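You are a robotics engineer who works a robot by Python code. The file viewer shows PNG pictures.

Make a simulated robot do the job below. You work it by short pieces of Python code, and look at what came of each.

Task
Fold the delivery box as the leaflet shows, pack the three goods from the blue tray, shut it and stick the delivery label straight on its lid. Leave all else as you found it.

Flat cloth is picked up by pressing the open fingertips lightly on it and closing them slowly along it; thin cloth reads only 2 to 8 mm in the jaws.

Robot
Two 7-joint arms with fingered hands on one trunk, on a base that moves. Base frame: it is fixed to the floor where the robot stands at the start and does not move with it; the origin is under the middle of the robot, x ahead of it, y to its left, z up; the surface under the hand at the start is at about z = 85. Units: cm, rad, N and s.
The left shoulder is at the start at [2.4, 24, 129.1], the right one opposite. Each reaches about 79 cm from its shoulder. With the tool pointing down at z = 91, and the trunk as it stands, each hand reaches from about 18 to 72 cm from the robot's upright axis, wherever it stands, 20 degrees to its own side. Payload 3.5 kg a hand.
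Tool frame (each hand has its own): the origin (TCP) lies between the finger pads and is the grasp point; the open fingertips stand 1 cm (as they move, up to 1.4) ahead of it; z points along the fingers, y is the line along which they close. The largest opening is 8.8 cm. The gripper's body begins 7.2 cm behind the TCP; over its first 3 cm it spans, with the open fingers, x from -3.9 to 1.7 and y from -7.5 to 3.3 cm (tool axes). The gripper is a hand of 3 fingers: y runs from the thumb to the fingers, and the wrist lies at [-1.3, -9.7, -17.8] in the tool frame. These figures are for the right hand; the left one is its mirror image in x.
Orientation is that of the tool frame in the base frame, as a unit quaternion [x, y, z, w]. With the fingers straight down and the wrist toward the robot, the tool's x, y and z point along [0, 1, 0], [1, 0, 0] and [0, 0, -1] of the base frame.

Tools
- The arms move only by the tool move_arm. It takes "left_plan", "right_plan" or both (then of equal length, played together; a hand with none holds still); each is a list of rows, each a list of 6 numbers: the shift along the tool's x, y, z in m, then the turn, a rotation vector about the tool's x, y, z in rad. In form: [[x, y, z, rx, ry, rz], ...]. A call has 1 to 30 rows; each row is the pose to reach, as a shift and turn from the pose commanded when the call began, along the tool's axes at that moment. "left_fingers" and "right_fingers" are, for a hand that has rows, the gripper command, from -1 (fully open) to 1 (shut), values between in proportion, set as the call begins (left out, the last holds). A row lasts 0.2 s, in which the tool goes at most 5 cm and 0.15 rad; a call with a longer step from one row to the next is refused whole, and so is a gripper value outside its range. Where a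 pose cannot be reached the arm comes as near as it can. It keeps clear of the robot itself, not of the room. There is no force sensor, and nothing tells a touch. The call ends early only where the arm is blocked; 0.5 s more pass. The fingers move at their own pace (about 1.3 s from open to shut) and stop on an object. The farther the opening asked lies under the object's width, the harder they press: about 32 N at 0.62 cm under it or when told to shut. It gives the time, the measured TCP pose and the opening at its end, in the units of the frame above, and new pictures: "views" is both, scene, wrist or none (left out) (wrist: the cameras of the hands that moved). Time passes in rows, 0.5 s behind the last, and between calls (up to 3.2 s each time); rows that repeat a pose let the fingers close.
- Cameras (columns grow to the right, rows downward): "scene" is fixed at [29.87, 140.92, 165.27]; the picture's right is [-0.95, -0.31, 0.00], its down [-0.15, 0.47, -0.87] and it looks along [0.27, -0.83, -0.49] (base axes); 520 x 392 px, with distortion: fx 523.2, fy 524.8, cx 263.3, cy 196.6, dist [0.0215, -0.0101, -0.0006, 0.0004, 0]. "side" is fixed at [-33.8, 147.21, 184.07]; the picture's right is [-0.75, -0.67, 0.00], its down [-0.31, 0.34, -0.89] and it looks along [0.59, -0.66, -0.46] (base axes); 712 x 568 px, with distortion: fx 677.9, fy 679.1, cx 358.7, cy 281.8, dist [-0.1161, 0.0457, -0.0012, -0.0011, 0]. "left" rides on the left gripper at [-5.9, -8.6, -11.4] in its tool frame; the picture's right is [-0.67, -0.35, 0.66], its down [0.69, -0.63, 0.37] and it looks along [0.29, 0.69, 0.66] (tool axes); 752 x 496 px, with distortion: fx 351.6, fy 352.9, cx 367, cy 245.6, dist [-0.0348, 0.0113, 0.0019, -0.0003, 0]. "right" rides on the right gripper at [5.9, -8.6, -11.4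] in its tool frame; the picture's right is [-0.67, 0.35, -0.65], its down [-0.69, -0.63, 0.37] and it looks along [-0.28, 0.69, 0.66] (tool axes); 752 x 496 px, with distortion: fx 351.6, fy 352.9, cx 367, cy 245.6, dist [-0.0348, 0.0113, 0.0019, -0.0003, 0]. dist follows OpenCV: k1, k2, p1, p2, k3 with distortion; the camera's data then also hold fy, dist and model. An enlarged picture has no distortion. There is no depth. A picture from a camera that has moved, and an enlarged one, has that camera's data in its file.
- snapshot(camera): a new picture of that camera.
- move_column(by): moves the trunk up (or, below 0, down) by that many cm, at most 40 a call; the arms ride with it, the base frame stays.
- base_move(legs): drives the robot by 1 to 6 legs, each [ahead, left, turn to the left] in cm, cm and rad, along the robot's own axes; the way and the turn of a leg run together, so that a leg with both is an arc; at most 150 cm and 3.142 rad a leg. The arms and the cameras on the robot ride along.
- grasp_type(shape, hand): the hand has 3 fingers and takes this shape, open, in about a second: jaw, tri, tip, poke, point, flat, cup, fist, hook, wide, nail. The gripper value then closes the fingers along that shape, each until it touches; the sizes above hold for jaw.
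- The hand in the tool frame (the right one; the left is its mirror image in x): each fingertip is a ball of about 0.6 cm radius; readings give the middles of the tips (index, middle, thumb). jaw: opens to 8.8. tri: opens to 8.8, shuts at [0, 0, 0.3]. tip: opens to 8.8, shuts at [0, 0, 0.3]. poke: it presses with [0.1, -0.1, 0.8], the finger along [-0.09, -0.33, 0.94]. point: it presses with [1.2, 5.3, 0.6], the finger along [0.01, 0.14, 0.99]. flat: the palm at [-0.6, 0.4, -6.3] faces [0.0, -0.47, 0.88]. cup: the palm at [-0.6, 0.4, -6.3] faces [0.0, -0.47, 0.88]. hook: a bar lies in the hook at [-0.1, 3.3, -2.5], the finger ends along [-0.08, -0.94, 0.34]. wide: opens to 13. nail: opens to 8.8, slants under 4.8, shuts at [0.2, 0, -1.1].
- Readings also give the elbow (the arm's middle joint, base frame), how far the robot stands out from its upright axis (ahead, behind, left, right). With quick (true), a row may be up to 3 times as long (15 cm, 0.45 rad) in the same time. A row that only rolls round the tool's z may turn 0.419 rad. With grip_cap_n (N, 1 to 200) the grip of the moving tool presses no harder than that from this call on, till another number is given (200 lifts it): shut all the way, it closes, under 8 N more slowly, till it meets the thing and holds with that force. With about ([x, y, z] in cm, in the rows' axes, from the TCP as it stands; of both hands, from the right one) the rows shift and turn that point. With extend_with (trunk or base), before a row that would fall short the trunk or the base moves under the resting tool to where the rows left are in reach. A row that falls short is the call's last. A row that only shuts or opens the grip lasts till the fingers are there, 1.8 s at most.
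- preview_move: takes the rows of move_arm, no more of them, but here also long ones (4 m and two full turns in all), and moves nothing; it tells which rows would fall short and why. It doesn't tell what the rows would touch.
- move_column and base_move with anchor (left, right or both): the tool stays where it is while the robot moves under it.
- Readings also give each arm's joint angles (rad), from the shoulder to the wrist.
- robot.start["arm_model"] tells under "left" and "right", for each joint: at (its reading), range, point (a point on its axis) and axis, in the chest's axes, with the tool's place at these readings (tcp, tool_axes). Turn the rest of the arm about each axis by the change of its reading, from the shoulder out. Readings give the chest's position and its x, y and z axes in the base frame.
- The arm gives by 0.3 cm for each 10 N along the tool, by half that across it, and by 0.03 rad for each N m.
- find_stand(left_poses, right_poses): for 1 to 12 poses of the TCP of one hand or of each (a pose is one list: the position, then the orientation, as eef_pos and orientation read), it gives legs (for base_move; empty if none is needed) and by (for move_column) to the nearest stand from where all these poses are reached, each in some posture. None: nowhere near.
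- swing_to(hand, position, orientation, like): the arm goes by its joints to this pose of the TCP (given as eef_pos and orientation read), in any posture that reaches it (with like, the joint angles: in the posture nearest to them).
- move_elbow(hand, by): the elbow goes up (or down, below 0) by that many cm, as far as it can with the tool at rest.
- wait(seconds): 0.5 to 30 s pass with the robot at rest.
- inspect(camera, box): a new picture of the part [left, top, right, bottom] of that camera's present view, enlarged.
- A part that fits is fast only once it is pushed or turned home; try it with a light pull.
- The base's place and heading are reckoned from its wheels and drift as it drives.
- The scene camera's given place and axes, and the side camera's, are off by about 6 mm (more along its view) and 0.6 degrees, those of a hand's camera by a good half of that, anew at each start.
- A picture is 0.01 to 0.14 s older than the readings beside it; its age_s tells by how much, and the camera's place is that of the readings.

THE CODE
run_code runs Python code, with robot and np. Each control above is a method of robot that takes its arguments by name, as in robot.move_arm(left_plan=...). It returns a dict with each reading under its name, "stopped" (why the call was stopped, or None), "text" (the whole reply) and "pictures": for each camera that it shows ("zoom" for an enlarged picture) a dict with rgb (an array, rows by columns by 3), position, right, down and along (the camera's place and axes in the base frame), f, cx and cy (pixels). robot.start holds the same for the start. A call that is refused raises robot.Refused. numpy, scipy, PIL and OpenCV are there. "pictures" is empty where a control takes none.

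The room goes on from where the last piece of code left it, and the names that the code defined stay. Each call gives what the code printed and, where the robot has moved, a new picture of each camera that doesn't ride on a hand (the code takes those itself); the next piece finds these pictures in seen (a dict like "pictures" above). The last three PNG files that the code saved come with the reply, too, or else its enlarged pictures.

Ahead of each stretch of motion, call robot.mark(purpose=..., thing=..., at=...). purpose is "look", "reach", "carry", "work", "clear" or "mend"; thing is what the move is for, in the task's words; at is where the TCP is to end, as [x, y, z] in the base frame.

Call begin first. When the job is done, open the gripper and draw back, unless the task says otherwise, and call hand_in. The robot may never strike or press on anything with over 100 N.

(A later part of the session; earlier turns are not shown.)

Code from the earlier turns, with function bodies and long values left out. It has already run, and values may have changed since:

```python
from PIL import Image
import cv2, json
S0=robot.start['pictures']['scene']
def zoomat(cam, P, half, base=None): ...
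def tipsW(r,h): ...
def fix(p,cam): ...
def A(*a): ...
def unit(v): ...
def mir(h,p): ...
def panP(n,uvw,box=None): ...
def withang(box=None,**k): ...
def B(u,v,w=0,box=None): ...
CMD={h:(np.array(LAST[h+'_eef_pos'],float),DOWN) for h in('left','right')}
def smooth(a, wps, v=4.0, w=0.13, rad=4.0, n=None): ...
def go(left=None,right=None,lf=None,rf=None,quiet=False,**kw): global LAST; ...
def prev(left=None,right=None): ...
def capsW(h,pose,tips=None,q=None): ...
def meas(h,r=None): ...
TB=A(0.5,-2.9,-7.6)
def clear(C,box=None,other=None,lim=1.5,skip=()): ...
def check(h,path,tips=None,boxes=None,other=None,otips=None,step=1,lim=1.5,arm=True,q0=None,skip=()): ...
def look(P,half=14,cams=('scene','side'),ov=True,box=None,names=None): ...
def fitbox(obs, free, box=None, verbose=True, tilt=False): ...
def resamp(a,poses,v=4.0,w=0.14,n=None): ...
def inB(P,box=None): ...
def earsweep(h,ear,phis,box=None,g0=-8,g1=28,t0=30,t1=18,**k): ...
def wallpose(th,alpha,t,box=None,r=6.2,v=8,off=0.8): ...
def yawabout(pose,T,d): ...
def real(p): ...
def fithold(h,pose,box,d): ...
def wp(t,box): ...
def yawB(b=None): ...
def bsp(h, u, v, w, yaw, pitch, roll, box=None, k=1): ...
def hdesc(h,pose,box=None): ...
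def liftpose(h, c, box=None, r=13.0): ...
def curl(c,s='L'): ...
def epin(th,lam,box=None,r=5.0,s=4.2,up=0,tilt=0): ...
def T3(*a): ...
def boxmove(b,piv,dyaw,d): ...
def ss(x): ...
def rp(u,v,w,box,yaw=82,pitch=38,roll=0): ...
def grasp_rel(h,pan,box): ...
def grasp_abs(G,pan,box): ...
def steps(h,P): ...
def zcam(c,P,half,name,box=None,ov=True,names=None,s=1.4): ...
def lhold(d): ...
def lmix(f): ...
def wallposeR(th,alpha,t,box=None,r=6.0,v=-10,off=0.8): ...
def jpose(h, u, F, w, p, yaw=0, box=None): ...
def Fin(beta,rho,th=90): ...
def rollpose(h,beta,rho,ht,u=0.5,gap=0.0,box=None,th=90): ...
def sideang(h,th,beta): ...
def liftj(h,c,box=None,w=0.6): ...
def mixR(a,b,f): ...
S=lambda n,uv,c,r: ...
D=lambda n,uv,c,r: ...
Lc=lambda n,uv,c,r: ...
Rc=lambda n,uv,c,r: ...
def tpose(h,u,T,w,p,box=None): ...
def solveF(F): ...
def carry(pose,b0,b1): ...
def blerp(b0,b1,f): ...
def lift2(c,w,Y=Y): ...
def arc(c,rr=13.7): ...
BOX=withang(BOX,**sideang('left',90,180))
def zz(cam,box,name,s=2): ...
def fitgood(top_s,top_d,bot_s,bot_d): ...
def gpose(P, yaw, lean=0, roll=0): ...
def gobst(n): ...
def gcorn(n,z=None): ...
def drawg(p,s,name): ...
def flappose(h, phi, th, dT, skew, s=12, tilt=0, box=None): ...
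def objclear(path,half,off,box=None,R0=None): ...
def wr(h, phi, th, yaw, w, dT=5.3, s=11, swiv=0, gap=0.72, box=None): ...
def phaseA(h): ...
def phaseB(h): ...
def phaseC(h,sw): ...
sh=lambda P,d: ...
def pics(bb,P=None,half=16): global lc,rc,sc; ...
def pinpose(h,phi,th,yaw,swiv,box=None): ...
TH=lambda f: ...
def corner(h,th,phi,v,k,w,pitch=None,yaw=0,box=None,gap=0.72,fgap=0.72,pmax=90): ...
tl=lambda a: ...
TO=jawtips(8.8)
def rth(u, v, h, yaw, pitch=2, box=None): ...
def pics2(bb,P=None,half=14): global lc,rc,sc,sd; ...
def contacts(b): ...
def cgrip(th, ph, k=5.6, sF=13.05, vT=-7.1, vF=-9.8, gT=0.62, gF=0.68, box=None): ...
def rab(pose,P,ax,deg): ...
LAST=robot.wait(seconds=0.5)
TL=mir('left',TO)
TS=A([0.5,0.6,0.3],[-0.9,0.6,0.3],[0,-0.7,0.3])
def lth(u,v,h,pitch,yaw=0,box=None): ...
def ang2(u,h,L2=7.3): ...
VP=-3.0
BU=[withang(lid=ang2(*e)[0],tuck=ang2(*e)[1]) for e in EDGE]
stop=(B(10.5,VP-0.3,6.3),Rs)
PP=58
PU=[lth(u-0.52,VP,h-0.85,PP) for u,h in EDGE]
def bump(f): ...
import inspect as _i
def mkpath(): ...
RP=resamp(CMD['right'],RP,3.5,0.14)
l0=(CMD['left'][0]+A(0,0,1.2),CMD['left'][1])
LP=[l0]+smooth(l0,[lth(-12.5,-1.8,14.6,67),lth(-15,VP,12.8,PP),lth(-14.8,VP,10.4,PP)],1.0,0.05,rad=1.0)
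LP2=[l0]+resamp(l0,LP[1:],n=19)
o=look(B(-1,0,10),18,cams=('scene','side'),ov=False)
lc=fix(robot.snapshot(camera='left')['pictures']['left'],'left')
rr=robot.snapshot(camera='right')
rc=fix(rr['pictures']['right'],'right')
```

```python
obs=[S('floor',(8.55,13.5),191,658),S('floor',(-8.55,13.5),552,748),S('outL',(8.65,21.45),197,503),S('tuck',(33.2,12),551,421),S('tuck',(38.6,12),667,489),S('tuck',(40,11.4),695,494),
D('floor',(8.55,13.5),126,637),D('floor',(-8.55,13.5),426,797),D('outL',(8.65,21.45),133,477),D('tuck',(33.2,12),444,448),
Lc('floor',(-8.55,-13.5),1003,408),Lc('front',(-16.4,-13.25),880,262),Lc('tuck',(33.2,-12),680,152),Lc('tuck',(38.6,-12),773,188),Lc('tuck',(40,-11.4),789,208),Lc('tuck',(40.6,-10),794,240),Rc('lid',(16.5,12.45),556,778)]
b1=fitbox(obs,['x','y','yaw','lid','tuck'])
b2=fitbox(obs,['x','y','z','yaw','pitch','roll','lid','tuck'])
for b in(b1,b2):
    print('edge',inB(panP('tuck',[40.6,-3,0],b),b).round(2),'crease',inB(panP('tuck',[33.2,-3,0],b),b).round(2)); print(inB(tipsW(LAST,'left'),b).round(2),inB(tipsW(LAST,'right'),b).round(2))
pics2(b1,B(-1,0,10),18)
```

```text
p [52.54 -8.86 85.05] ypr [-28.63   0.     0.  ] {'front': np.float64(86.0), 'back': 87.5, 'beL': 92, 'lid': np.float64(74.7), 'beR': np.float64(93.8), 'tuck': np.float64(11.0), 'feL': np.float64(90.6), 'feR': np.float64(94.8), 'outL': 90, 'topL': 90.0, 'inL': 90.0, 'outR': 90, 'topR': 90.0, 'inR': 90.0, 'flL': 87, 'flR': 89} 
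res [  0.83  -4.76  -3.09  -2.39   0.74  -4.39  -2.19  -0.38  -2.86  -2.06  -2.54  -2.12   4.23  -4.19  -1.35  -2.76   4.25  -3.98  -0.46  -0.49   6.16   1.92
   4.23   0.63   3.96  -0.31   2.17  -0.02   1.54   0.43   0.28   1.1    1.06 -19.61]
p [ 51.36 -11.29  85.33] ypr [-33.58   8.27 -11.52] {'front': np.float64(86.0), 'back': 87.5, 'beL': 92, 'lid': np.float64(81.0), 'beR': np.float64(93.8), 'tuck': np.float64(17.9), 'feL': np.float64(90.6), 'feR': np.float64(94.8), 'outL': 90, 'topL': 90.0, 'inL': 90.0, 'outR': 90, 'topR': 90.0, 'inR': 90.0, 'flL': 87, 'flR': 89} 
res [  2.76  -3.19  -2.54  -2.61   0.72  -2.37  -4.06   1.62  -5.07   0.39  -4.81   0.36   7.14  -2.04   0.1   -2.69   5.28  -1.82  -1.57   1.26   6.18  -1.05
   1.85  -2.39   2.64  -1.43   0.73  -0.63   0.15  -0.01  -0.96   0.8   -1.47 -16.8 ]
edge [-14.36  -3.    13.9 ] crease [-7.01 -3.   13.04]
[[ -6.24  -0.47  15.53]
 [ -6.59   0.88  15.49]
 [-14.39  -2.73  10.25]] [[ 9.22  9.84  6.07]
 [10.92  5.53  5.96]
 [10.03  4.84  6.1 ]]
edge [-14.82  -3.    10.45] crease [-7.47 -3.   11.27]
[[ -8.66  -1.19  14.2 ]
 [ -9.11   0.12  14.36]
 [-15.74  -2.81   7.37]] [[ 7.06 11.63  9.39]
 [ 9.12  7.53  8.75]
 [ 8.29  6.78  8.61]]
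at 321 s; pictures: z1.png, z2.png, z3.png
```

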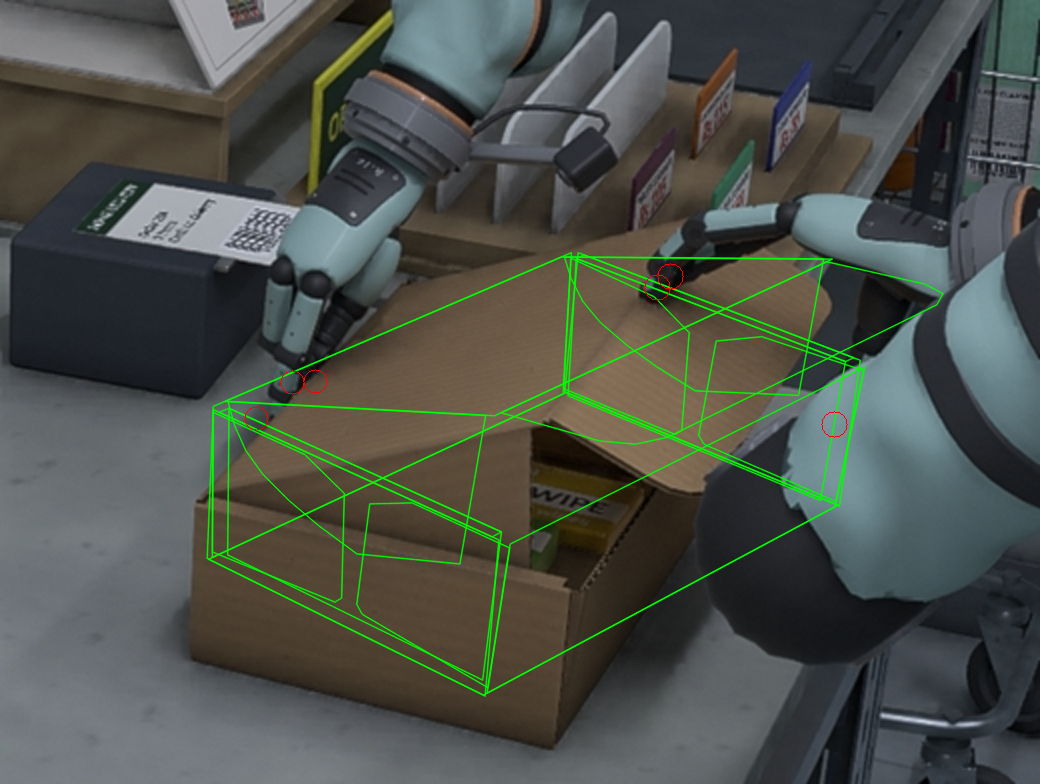

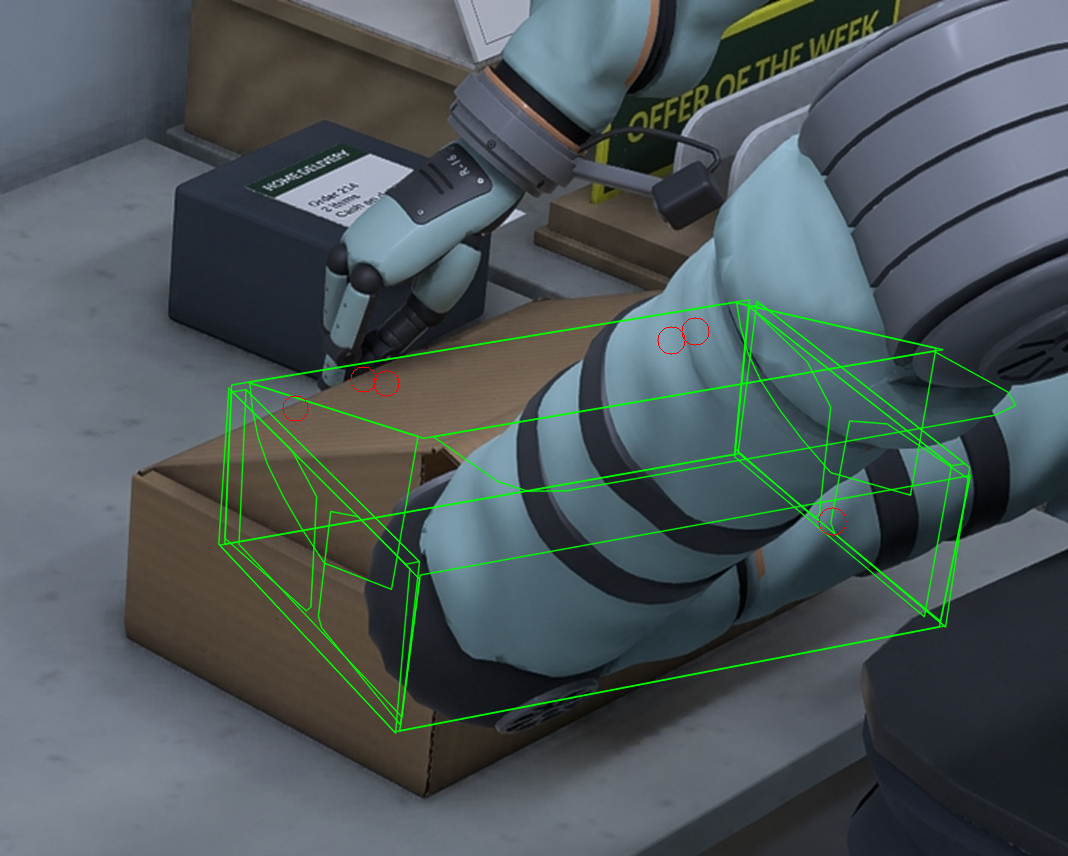

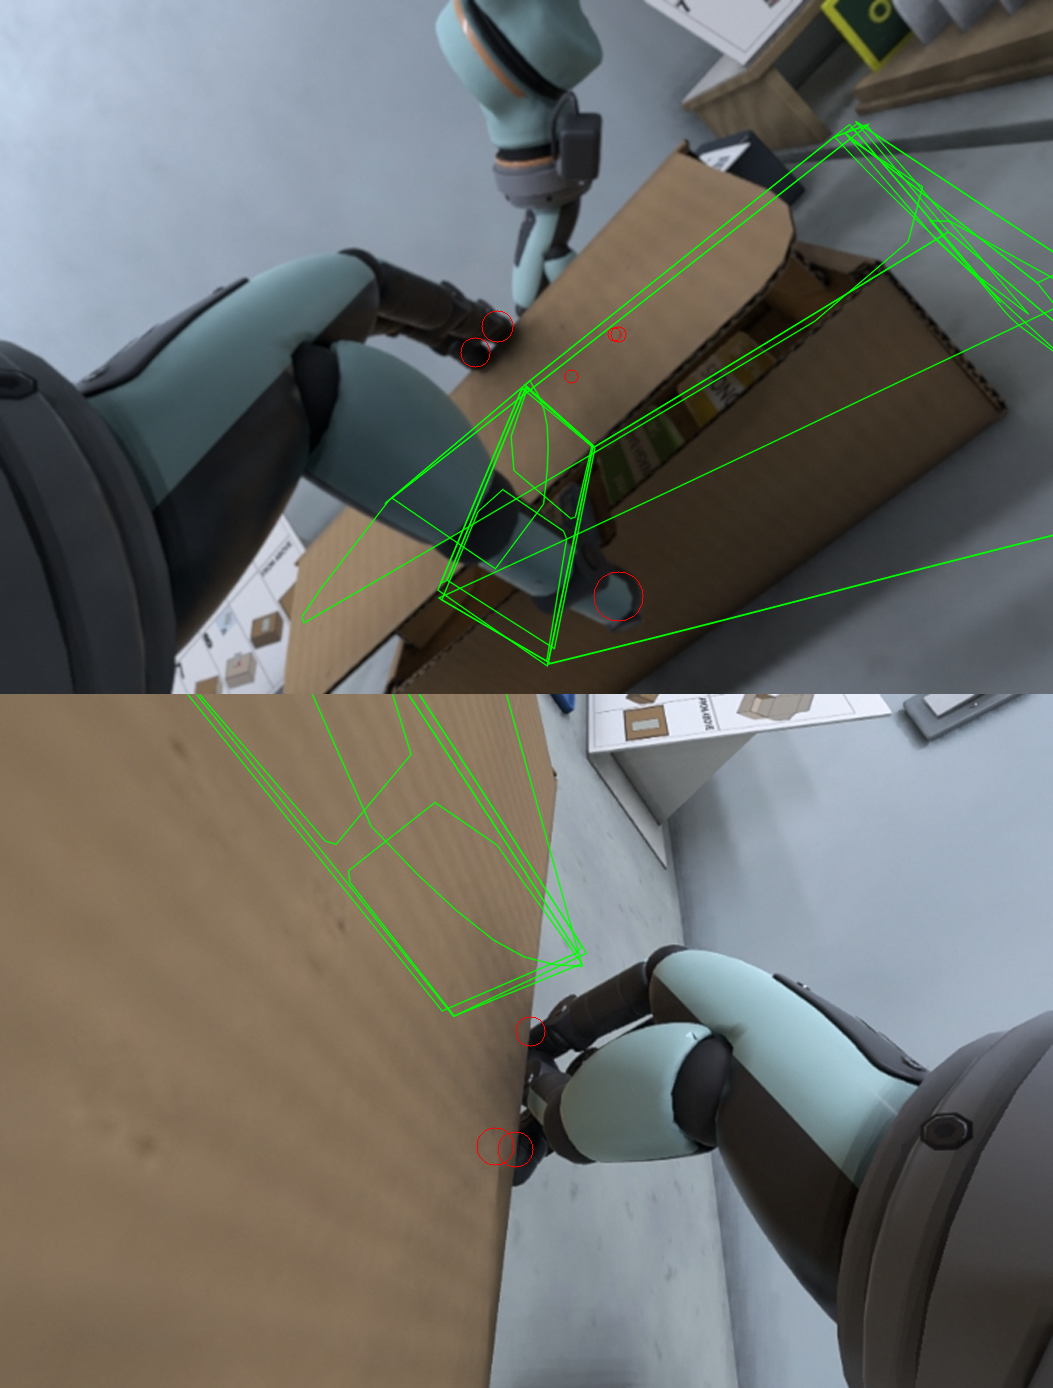

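```python
obs[-1]=Rc('lid',(16.5,12.45),556,778-694)
b1=fitbox(obs,['x','y','yaw','lid','tuck'])
b2=fitbox(obs,['x','y','z','yaw','pitch','roll','lid','tuck'])
for b in(b1,b2):
    print('edge',inB(panP('tuck',[40.6,-3,0],b),b).round(2),'crease',inB(panP('tuck',[33.2,-3,0],b),b).round(2)); print(inB(tipsW(LAST,'left'),b).round(2),inB(tipsW(LAST,'right'),b).round(2))
pics2(b1,B(-1,0,10),18)
```

```text
p [54.58 -4.07 85.05] ypr [-6.13  0.    0.  ] {'front': np.float64(86.0), 'back': 87.5, 'beL': 92, 'lid': np.float64(68.7), 'beR': np.float64(93.8), 'tuck': np.float64(41.4), 'feL': np.float64(90.6), 'feR': np.float64(94.8), 'outL': 90, 'topL': 90.0, 'inL': 90.0, 'outR': 90, 'topR': 90.0, 'inR': 90.0, 'flL': 87, 'flR': 89} 
res [ 0.17  0.15  0.27 -0.11  0.07  0.15 -0.1   0.01 -0.12 -0.4   0.12 -0.22  0.05  0.07  0.22 -0.06  0.06  0.01 -0.07  0.1  -0.17 -0.2  -0.12  0.16  0.02  0.03
  0.23 -0.11  0.29  0.16 -0.49  0.61 -0.06  0.47]
p [54.78 -4.15 85.03] ypr [-5.88 -1.46 -0.34] {'front': np.float64(86.0), 'back': 87.5, 'beL': 92, 'lid': np.float64(67.7), 'beR': np.float64(93.8), 'tuck': np.float64(42.3), 'feL': np.float64(90.6), 'feR': np.float64(94.8), 'outL': 90, 'topL': 90.0, 'inL': 90.0, 'outR': 90, 'topR': 90.0, 'inR': 90.0, 'flL': 87, 'flR': 89} 
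res [ 0.05 -0.    0.13  0.07  0.13  0.06  0.    0.01 -0.06 -0.32  0.17 -0.12 -0.03 -0.1   0.14  0.11  0.09 -0.07  0.01  0.11 -0.24 -0.29 -0.01  0.22 -0.09 -0.09
  0.21 -0.18  0.3   0.11 -0.48  0.58  0.02  0.33]
edge [-13.44  -3.    12.45] crease [-6.38 -3.   14.68]
[[ -7.46  -3.03  15.53]
 [ -7.27  -1.65  15.49]
 [-15.86  -1.99  10.25]] [[10.77  0.58  6.07]
 [10.69 -4.06  5.96]
 [ 9.6  -4.36  6.1 ]]
edge [-13.32  -3.    12.74] crease [-6.26 -3.   14.96]
[[ -7.28  -3.03  15.72]
 [ -7.08  -1.65  15.68]
 [-15.8   -1.92  10.66]] [[10.72  0.56  5.82]
 [10.62 -4.07  5.69]
 [ 9.54 -4.37  5.85]]
at 321 s; pictures: z1.png, z2.png, z3.png
```

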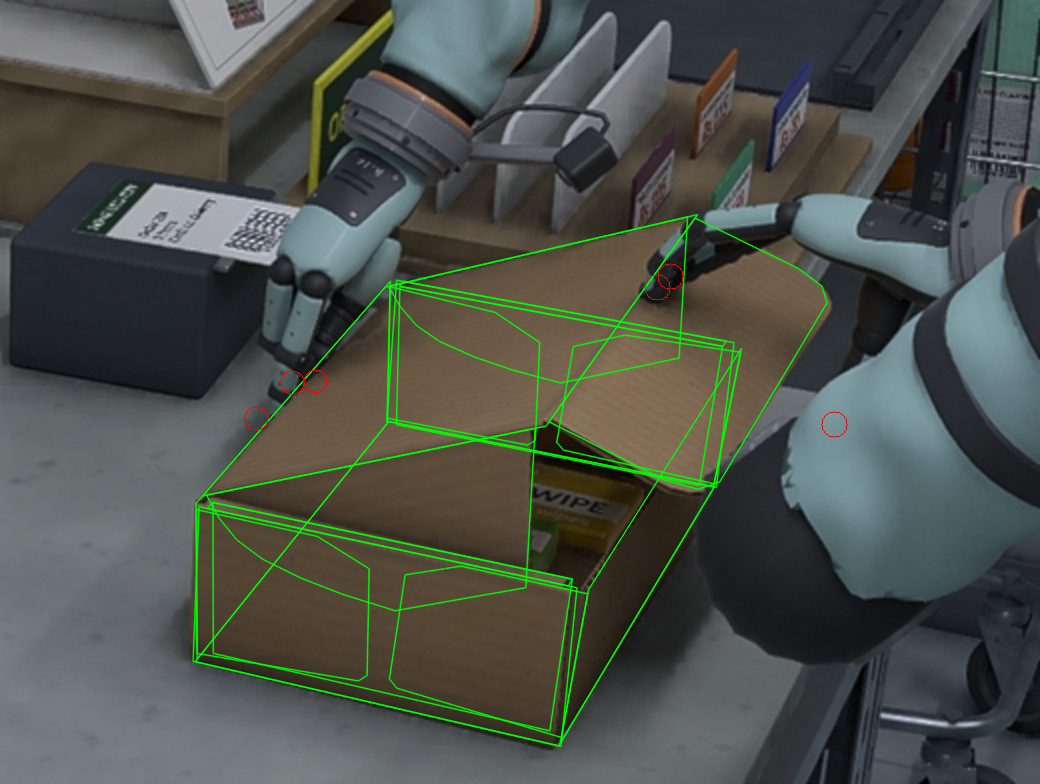

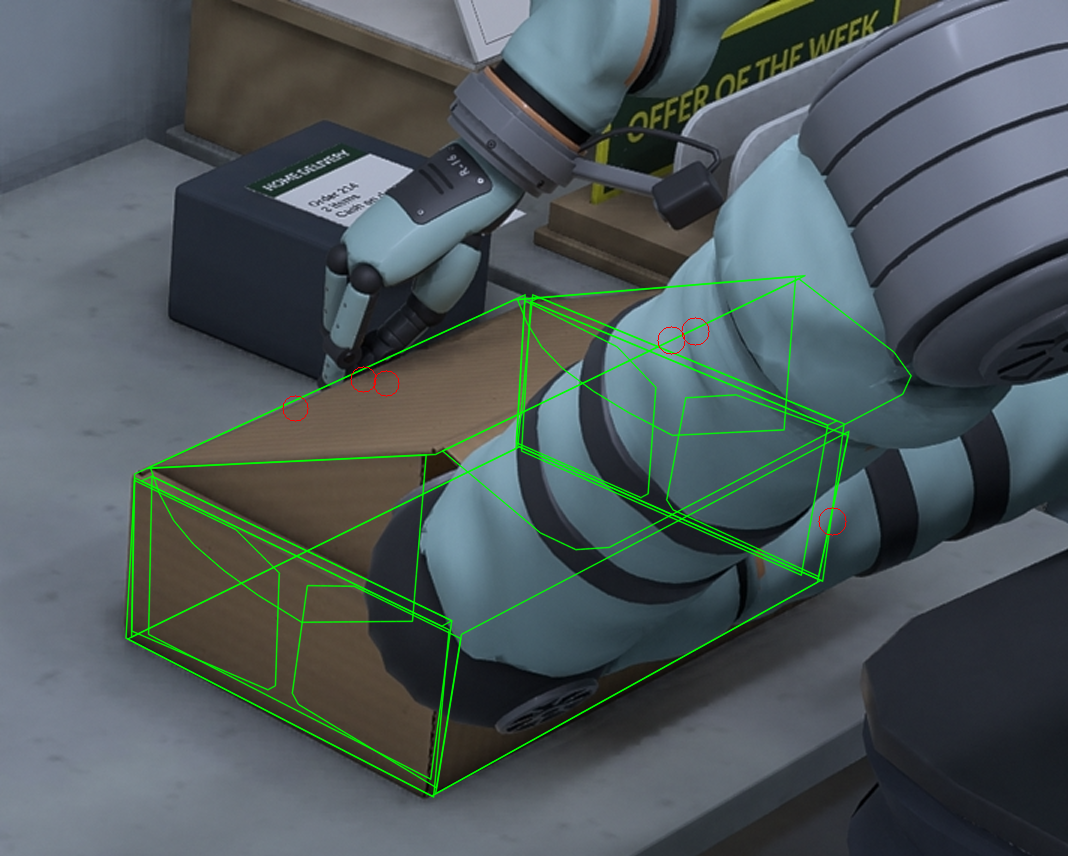

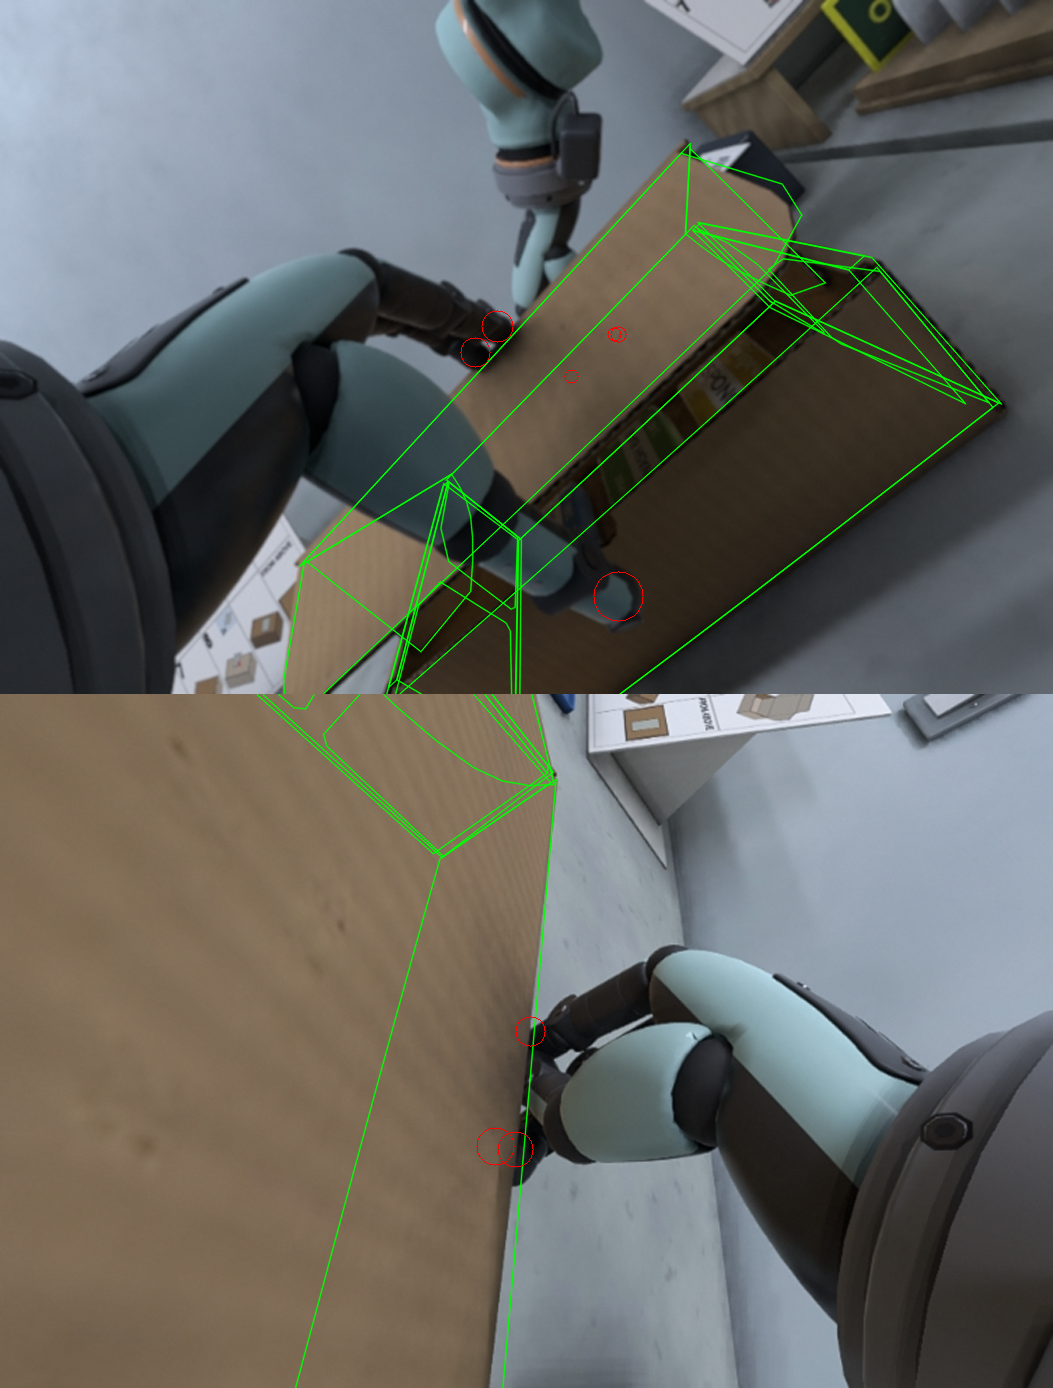

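```python
obs2=obs[:15]+[obs[-1],S('lid',(16.5,-12.45),408,284),D('lid',(16.5,-12.45),541,298),Lc('tuck',(33.2,12),299,566)]
b1=fitbox(obs2,['x','y','yaw','lid','tuck'])
BOX=b1
print('edge',inB(panP('tuck',[40.5,-3,0])).round(2),'crease',inB(panP('tuck',[33.2,-3,0])).round(2)); print(inB(tipsW(LAST,'left')).round(2),inB(tipsW(LAST,'right')).round(2))
print(clear(capsW('right',meas('right')),BOX,lim=2)); print(clear(capsW('left',meas('left')),BOX,lim=3))
p=zcam('left',tipsW(LAST,'left')[2]+A(2,0,1),6,'z1.png',BOX,ov=False)
p=zcam('right',tipsW(LAST,'right')[2]+A(0,0,1),6,'z2.png',BOX,ov=False)
p=zoomat('scene',tipsW(LAST,'right')[2]+A(0,0,3),7,fix(S0,'scene')); Image.fromarray(cv2.resize(p['rgb'],None,fx=2,fy=2,interpolation=cv2.INTER_CUBIC)).save('z3.png')
```

```text
p [54.21 -3.98 85.05] ypr [-7.72  0.    0.  ] {'front': np.float64(86.0), 'back': 87.5, 'beL': 92, 'lid': np.float64(68.4), 'beR': np.float64(93.8), 'tuck': np.float64(40.5), 'feL': np.float64(90.6), 'feR': np.float64(94.8), 'outL': 90, 'topL': 90.0, 'inL': 90.0, 'outR': 90, 'topR': 90.0, 'inR': 90.0, 'flL': 87, 'flR': 89} 
res [ 0.25  0.06  0.2   0.02  0.16  0.06 -0.14  0.04 -0.16 -0.39  0.11 -0.22  0.2   0.    0.04  0.04  0.2  -0.05 -0.2   0.11  0.27  0.3   0.14  0.48  0.01  0.11
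  0.18  0.04  0.21  0.35 -0.09  0.55 -0.41  0.19 -0.56  0.24  0.07 -0.18]
edge [-13.35  -3.    12.69] crease [-6.35 -3.   14.76]
[[ -6.99  -3.27  15.53]
 [ -6.84  -1.88  15.49]
 [-15.41  -2.47  10.25]] [[11.13  0.84  6.07]
 [11.18 -3.79  5.96]
 [10.11 -4.12  6.1 ]]
back:-0.2(thumb2) lid:-0.2(thumb2)
lid:0.2(middle3) tuck:0.1(middle3)
at 321 s; pictures: z1.png, z2.png, z3.png
```

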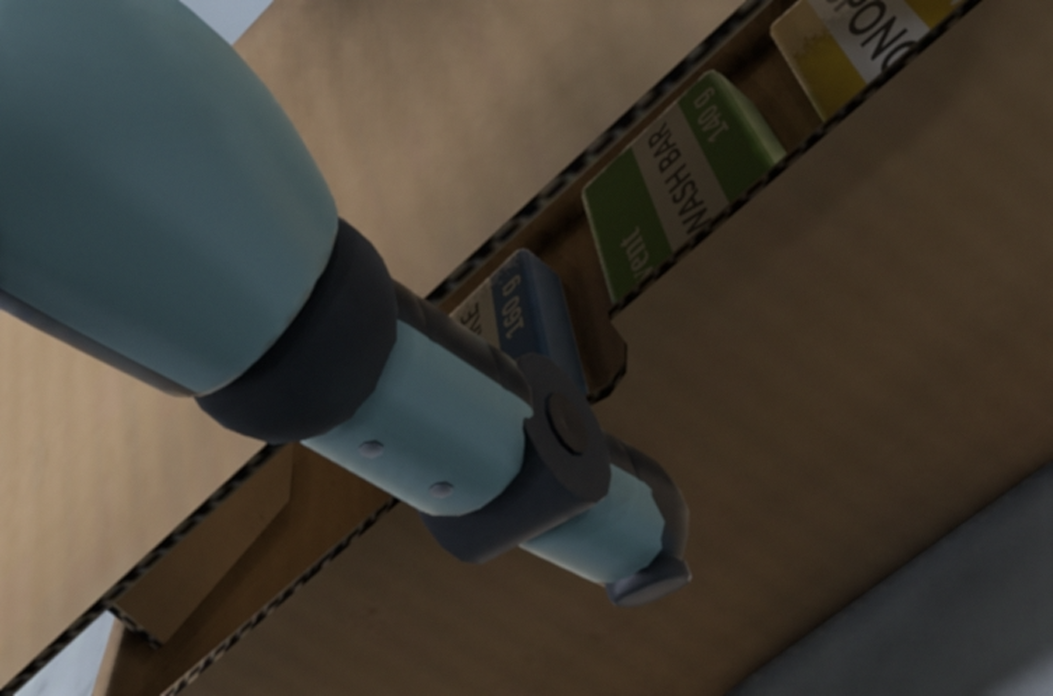

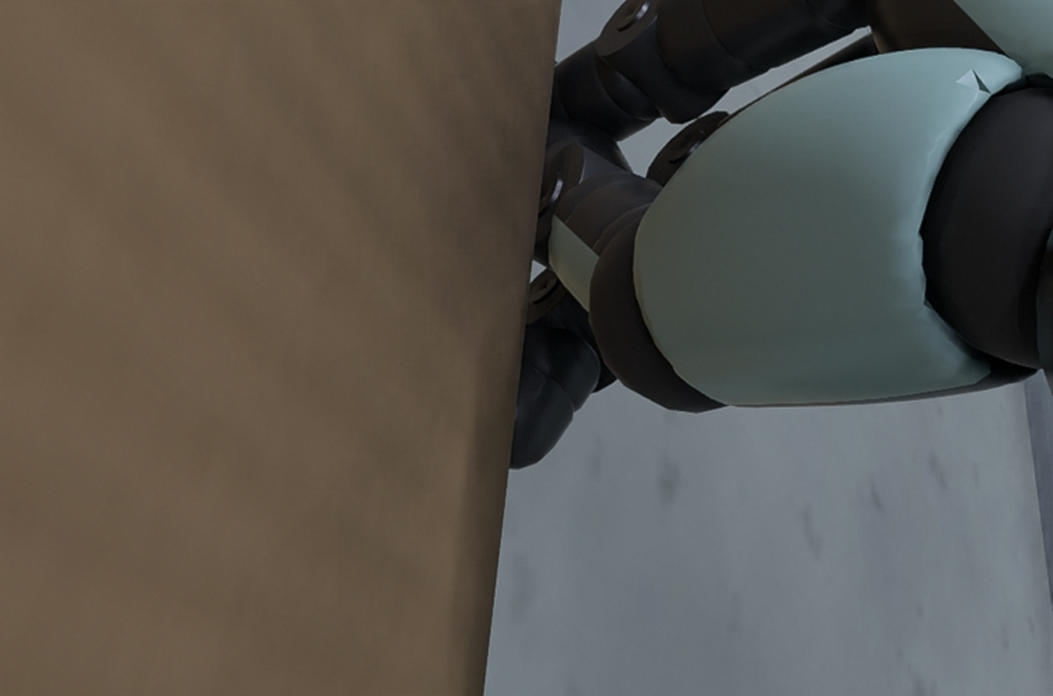

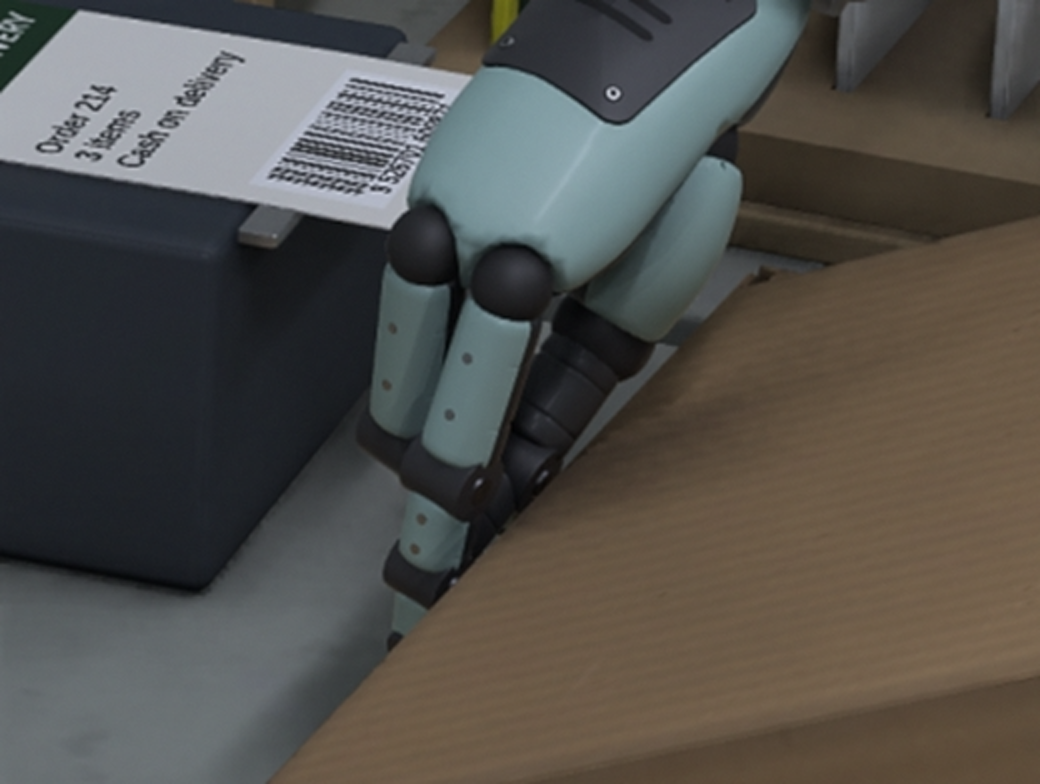

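```python
VP=-2.7
EDGE=[(-13.35,12.69),(-12.7,13.05),(-11.9,12.85),(-11.05,12.4),(-10.2,11.9),(-9.2,11.3),(-8.4,10.7),(-7.75,10.2)]
BU=[withang(lid=ang2(*e)[0],tuck=ang2(*e)[1]) for e in EDGE]
print([np.round(ang2(*e),1) for e in EDGE])
PU=[lth(u-0.52,VP,h-0.85,PP) for u,h in EDGE]
pre=[lth(-15.3,-2.55,11.2,PP),lth(-14.7,VP,11.8,PP)]
check('left',pre+PU,TO,[BOX,BOX]+BU,[meas('right')],None,lim=2)
R=PU[0][1]; t=TL[2]; mid=mir('left',TB)+(t-mir('left',TB))*0.45
print('thumb axis',BOX['R'].inv().apply(R.apply(unit(t-mid))))
check('right',[meas('right')]*2,None,[BU[4],BU[5]],lim=3,arm=False)
print(steps('left',pre+PU)); r=prev(pre+PU)
```

```text
[array([68.4, 40.5]), array([64.9, 48.9]), array([62.2, 59.3]), array([60.4, 69.4]), array([59.3, 78.6]), array([58.7, 88.4]), array([59., 96.]), array([ 59.6, 101.8])]
0 [42.9 -5.  99. ] lid:0.8(middle3) tuck:0.8(middle3)
1 [43.5 -5.2 99.6] lid:1.4(index3) tuck:0.7(thumb2)
2 [44.3 -5.3 99.6] lid:1.7(index3) tuck:-0.1(thumb2)
3 [ 44.9  -5.4 100. ] lid:1.3(index3) tuck:-0.1(thumb2)
4 [45.7 -5.5 99.8] lid:0.8(index3) tuck:-0.1(thumb2)
5 [46.6 -5.7 99.3] lid:0.4(index3) tuck:-0.1(thumb2)
6 [47.4 -5.8 98.8] lid:0.1(index3) tuck:-0.1(thumb2)
7 [48.4 -5.9 98.2] front:1.9(thumb2) lid:0.1(index3) tuck:-0.1(thumb2)
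8 [49.2 -6.  97.6] front:1.3(thumb2) lid:0.1(index3) tuck:-0.1(thumb2) hand:4.0(index2/body)
9 [49.9 -6.1 97.1] front:1.0(thumb2) lid:0.1(index3) tuck:-0.1(thumb2) hand:3.9(index2/body)
q [ 0.91  0.21 -1.45  1.78  0.46 -2.22  2.45]
thumb axis [ 0.28  0.06 -0.96]
0 [63.7 -9.1 91.3] back:-0.2(thumb2) lid:-0.2(thumb2) flR:1.5(body)
1 [63.7 -9.1 91.3] back:-0.2(thumb2) lid:-0.2(thumb2) flR:1.4(body)
(np.float64(1.1661903789690582), np.float64(0.02312493219632527))
every row is in reach
left fingertips at the last pose, as now bent (base frame): [[54.0, -7.2, 99.5], [54.2, -5.8, 99.5], [45.6, -5.5, 94.3]]
at 321 s; pictures: scene, side
```

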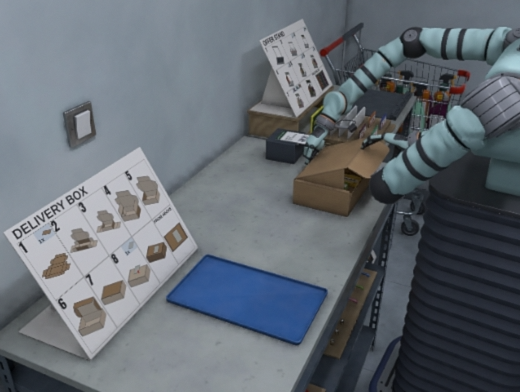

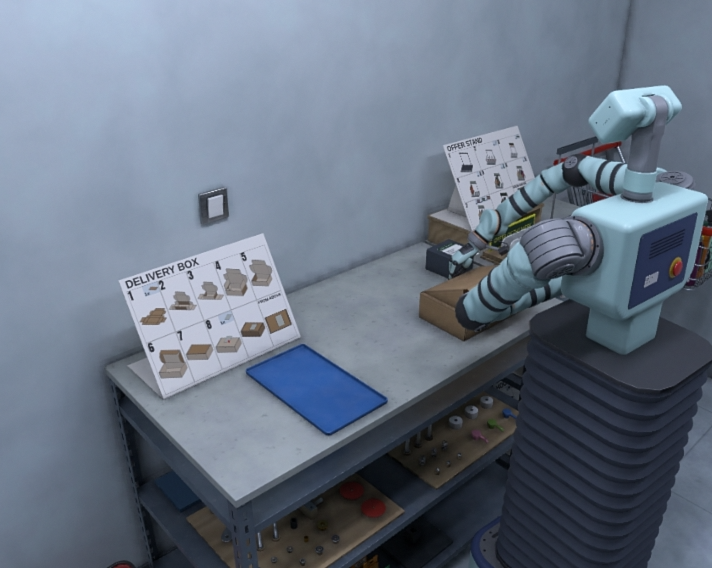

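```python
off=[1.2,1.2,1.1,0.95,0.85,0.85,0.85,0.85]
PU=[lth(u-0.45,VP,h-o,PP) for (u,h),o in zip(EDGE,off)]
pre=[lth(-15.3,-2.55,11.0,PP),lth(-14.7,VP,11.45,PP)]
robot.mark(purpose='work',thing='delivery box: fold the tuck in',at=list(PU[4][0]))
P=pre+resamp(pre[-1],PU[:5],0.6)
go(P)
pics2(BU[4],B(-1,0,10),18)
print(inB(tipsW(LAST,'left')).round(2),inB(tipsW(LAST,'right')).round(2))
```

```text
left [47.2  -5.74 98.91] err [-0.3   0.04  0.07] rot [ 0.28 -0.29 -0.38] w 8.81 elb [38.84, 25.26, 107.39] q [ 0.84  0.19 -1.4   1.89  0.46 -2.36  2.43] 
   tips [[-0.49, 5.15, 0.18], [0.91, 5.22, 0.31], [-0.1, -5.39, 0.01]]
right [63.7  -9.11 91.44] err [-0.16 -0.36  0.09] rot [-0.23  0.24  0.02] w 0.14 elb [37.51, -25.76, 127.53] q [ 1.55  0.46 -2.17  1.08 -0.08  0.37  1.47] 
   tips [[0.57, 2.03, 0.27], [-0.81, -0.99, -0.3], [0.11, 2.29, -1.17]]
t 323.5 stopped None chest [7.74, 7.33, 128.16] base [9.58, 7.03, -0.204]
[[ -2.26  -3.22  16.45]
 [ -2.12  -1.82  16.39]
 [-11.26  -2.74  10.98]] [[10.26 -1.7   6.12]
 [10.49 -5.01  6.76]
 [10.58 -1.6   7.62]]
at 327 s; pictures: scene, side, z1.png, z2.png, z3.png
```

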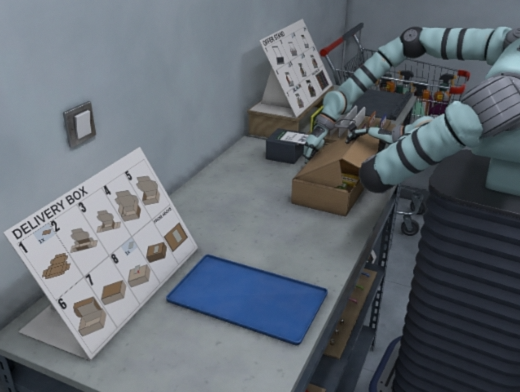

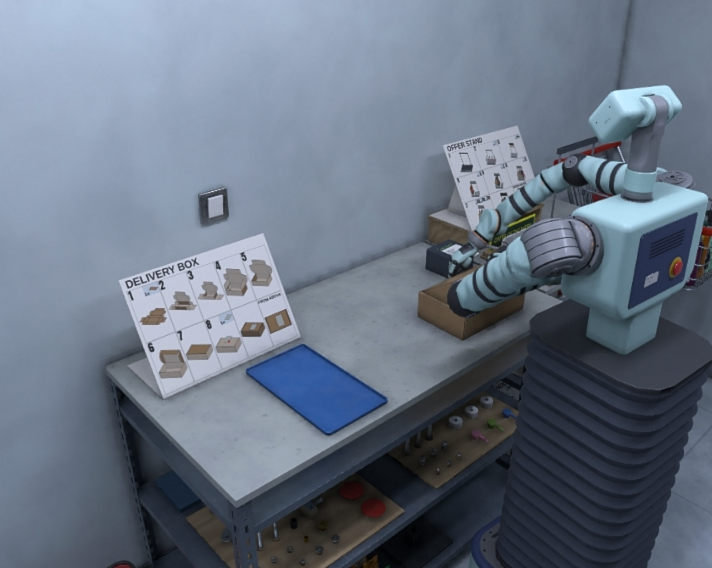

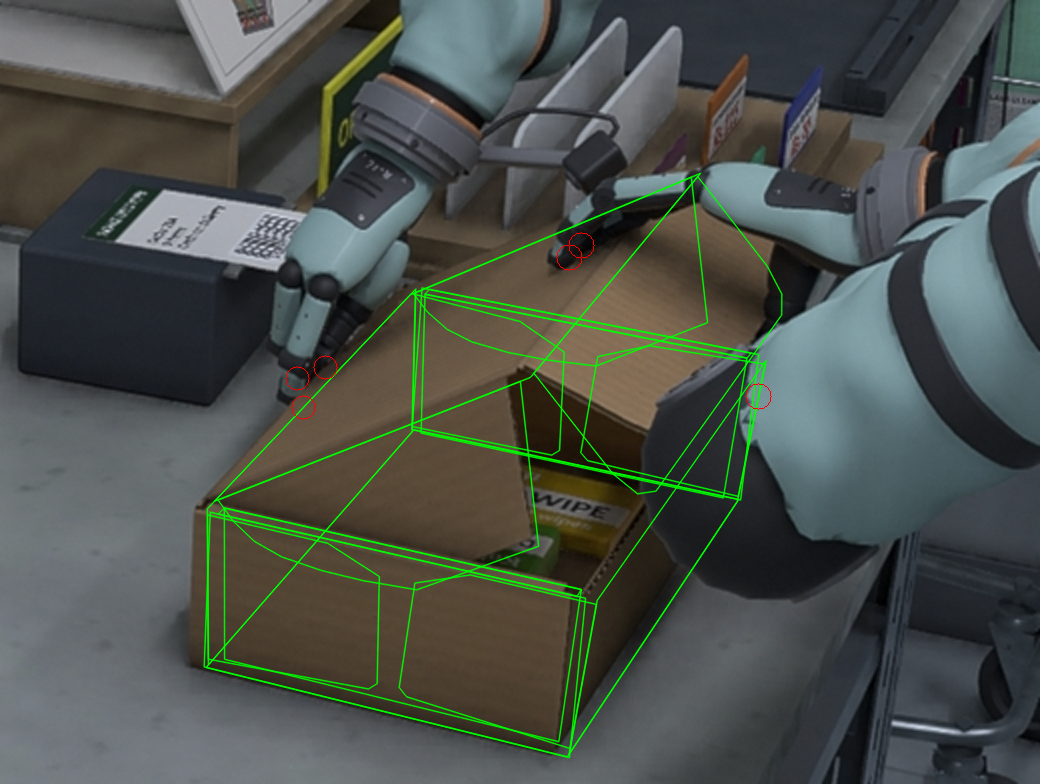

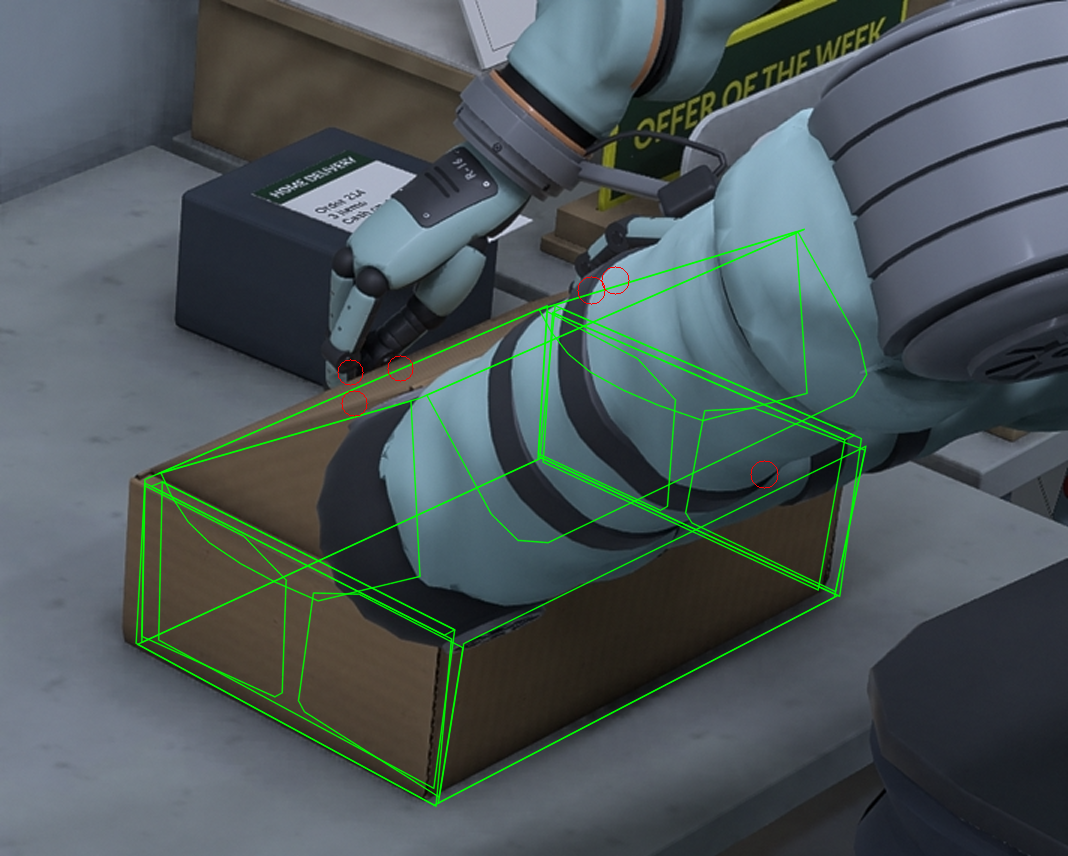

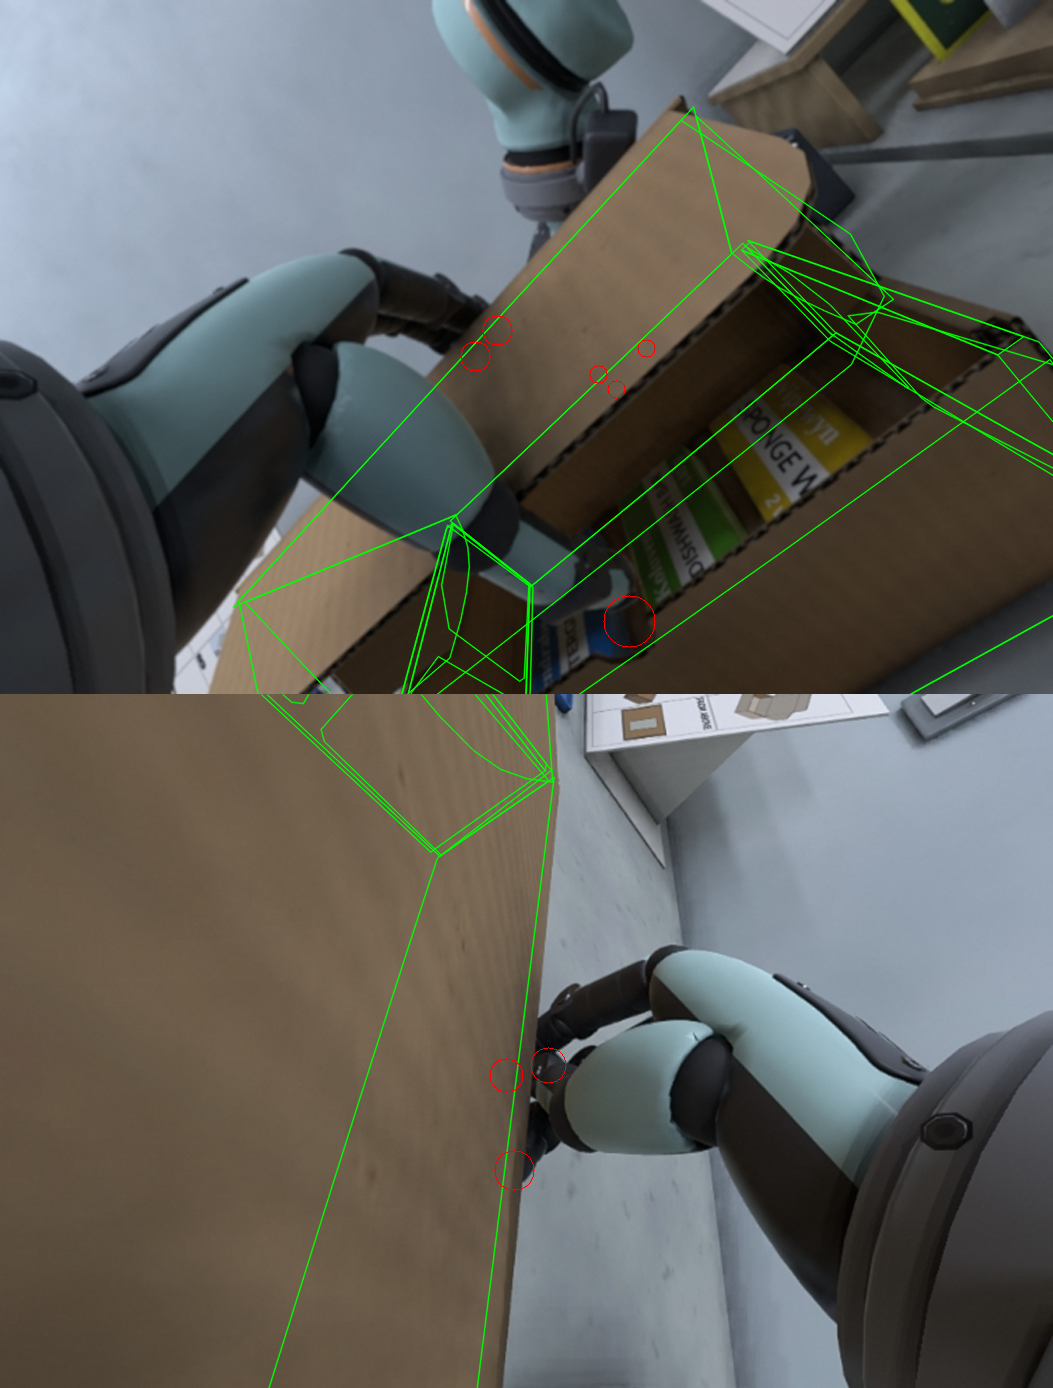

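```python
rr=robot.snapshot(camera='left'); print(rr.keys())
o=look(B(-1,0,10),18,cams=('scene','side'),ov=False); sc,sd=o['scene'],o['side']
lc=fix(robot.snapshot(camera='left')['pictures']['left'],'left'); rc=fix(robot.snapshot(camera='right')['pictures']['right'],'right')
Image.fromarray(cv2.resize(lc['rgb'],None,fx=1.4,fy=1.4,interpolation=cv2.INTER_CUBIC)).save('z3.png')
print(LAST['text'])
```

```text
dict_keys(['stopped', 'text', 'taken', 'pictures'])
t: 323.5
left_eef_pos: [47.2, -5.74, 98.91]
left_orientation: [0.726, 0.629, 0.184, 0.208]
left_width: 8.81
left_shape: jaw
left_fingertips: [[-0.49, 5.15, 0.18], [0.91, 5.22, 0.31], [-0.1, -5.39, 0.01]]
left_joint angles: [0.836, 0.188, -1.401, 1.887, 0.463, -2.363, 2.429]
left_elbow: [38.84, 25.26, 107.39]
right_eef_pos: [63.7, -9.11, 91.44]
right_orientation: [0.233, 0.97, 0.003, 0.068]
right_width: 0.14
right_shape: jaw
right_fingertips: [[0.57, 2.03, 0.27], [-0.81, -0.99, -0.3], [0.11, 2.29, -1.17]]
right_joint angles: [1.55, 0.464, -2.168, 1.079, -0.079, 0.37, 1.466]
right_elbow: [37.51, -25.76, 127.53]
left joints allow a turn about the tool's z of: [2.443, -0.698]
trunk travel left (down, up): [-35.5, 10.0]
robot x, y, heading: [9.58, 7.03, -0.204]
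stands out: [58.1, 26.0, 31.2, 34.1]
chest position: [7.74, 7.33, 128.16]
chest axes: [[0.9792, -0.201, -0.0289], [0.2011, 0.9796, 0.0005], [0.0282, -0.0063, 0.9996]]
at 332 s; pictures: z1.png, z2.png, z3.png
```

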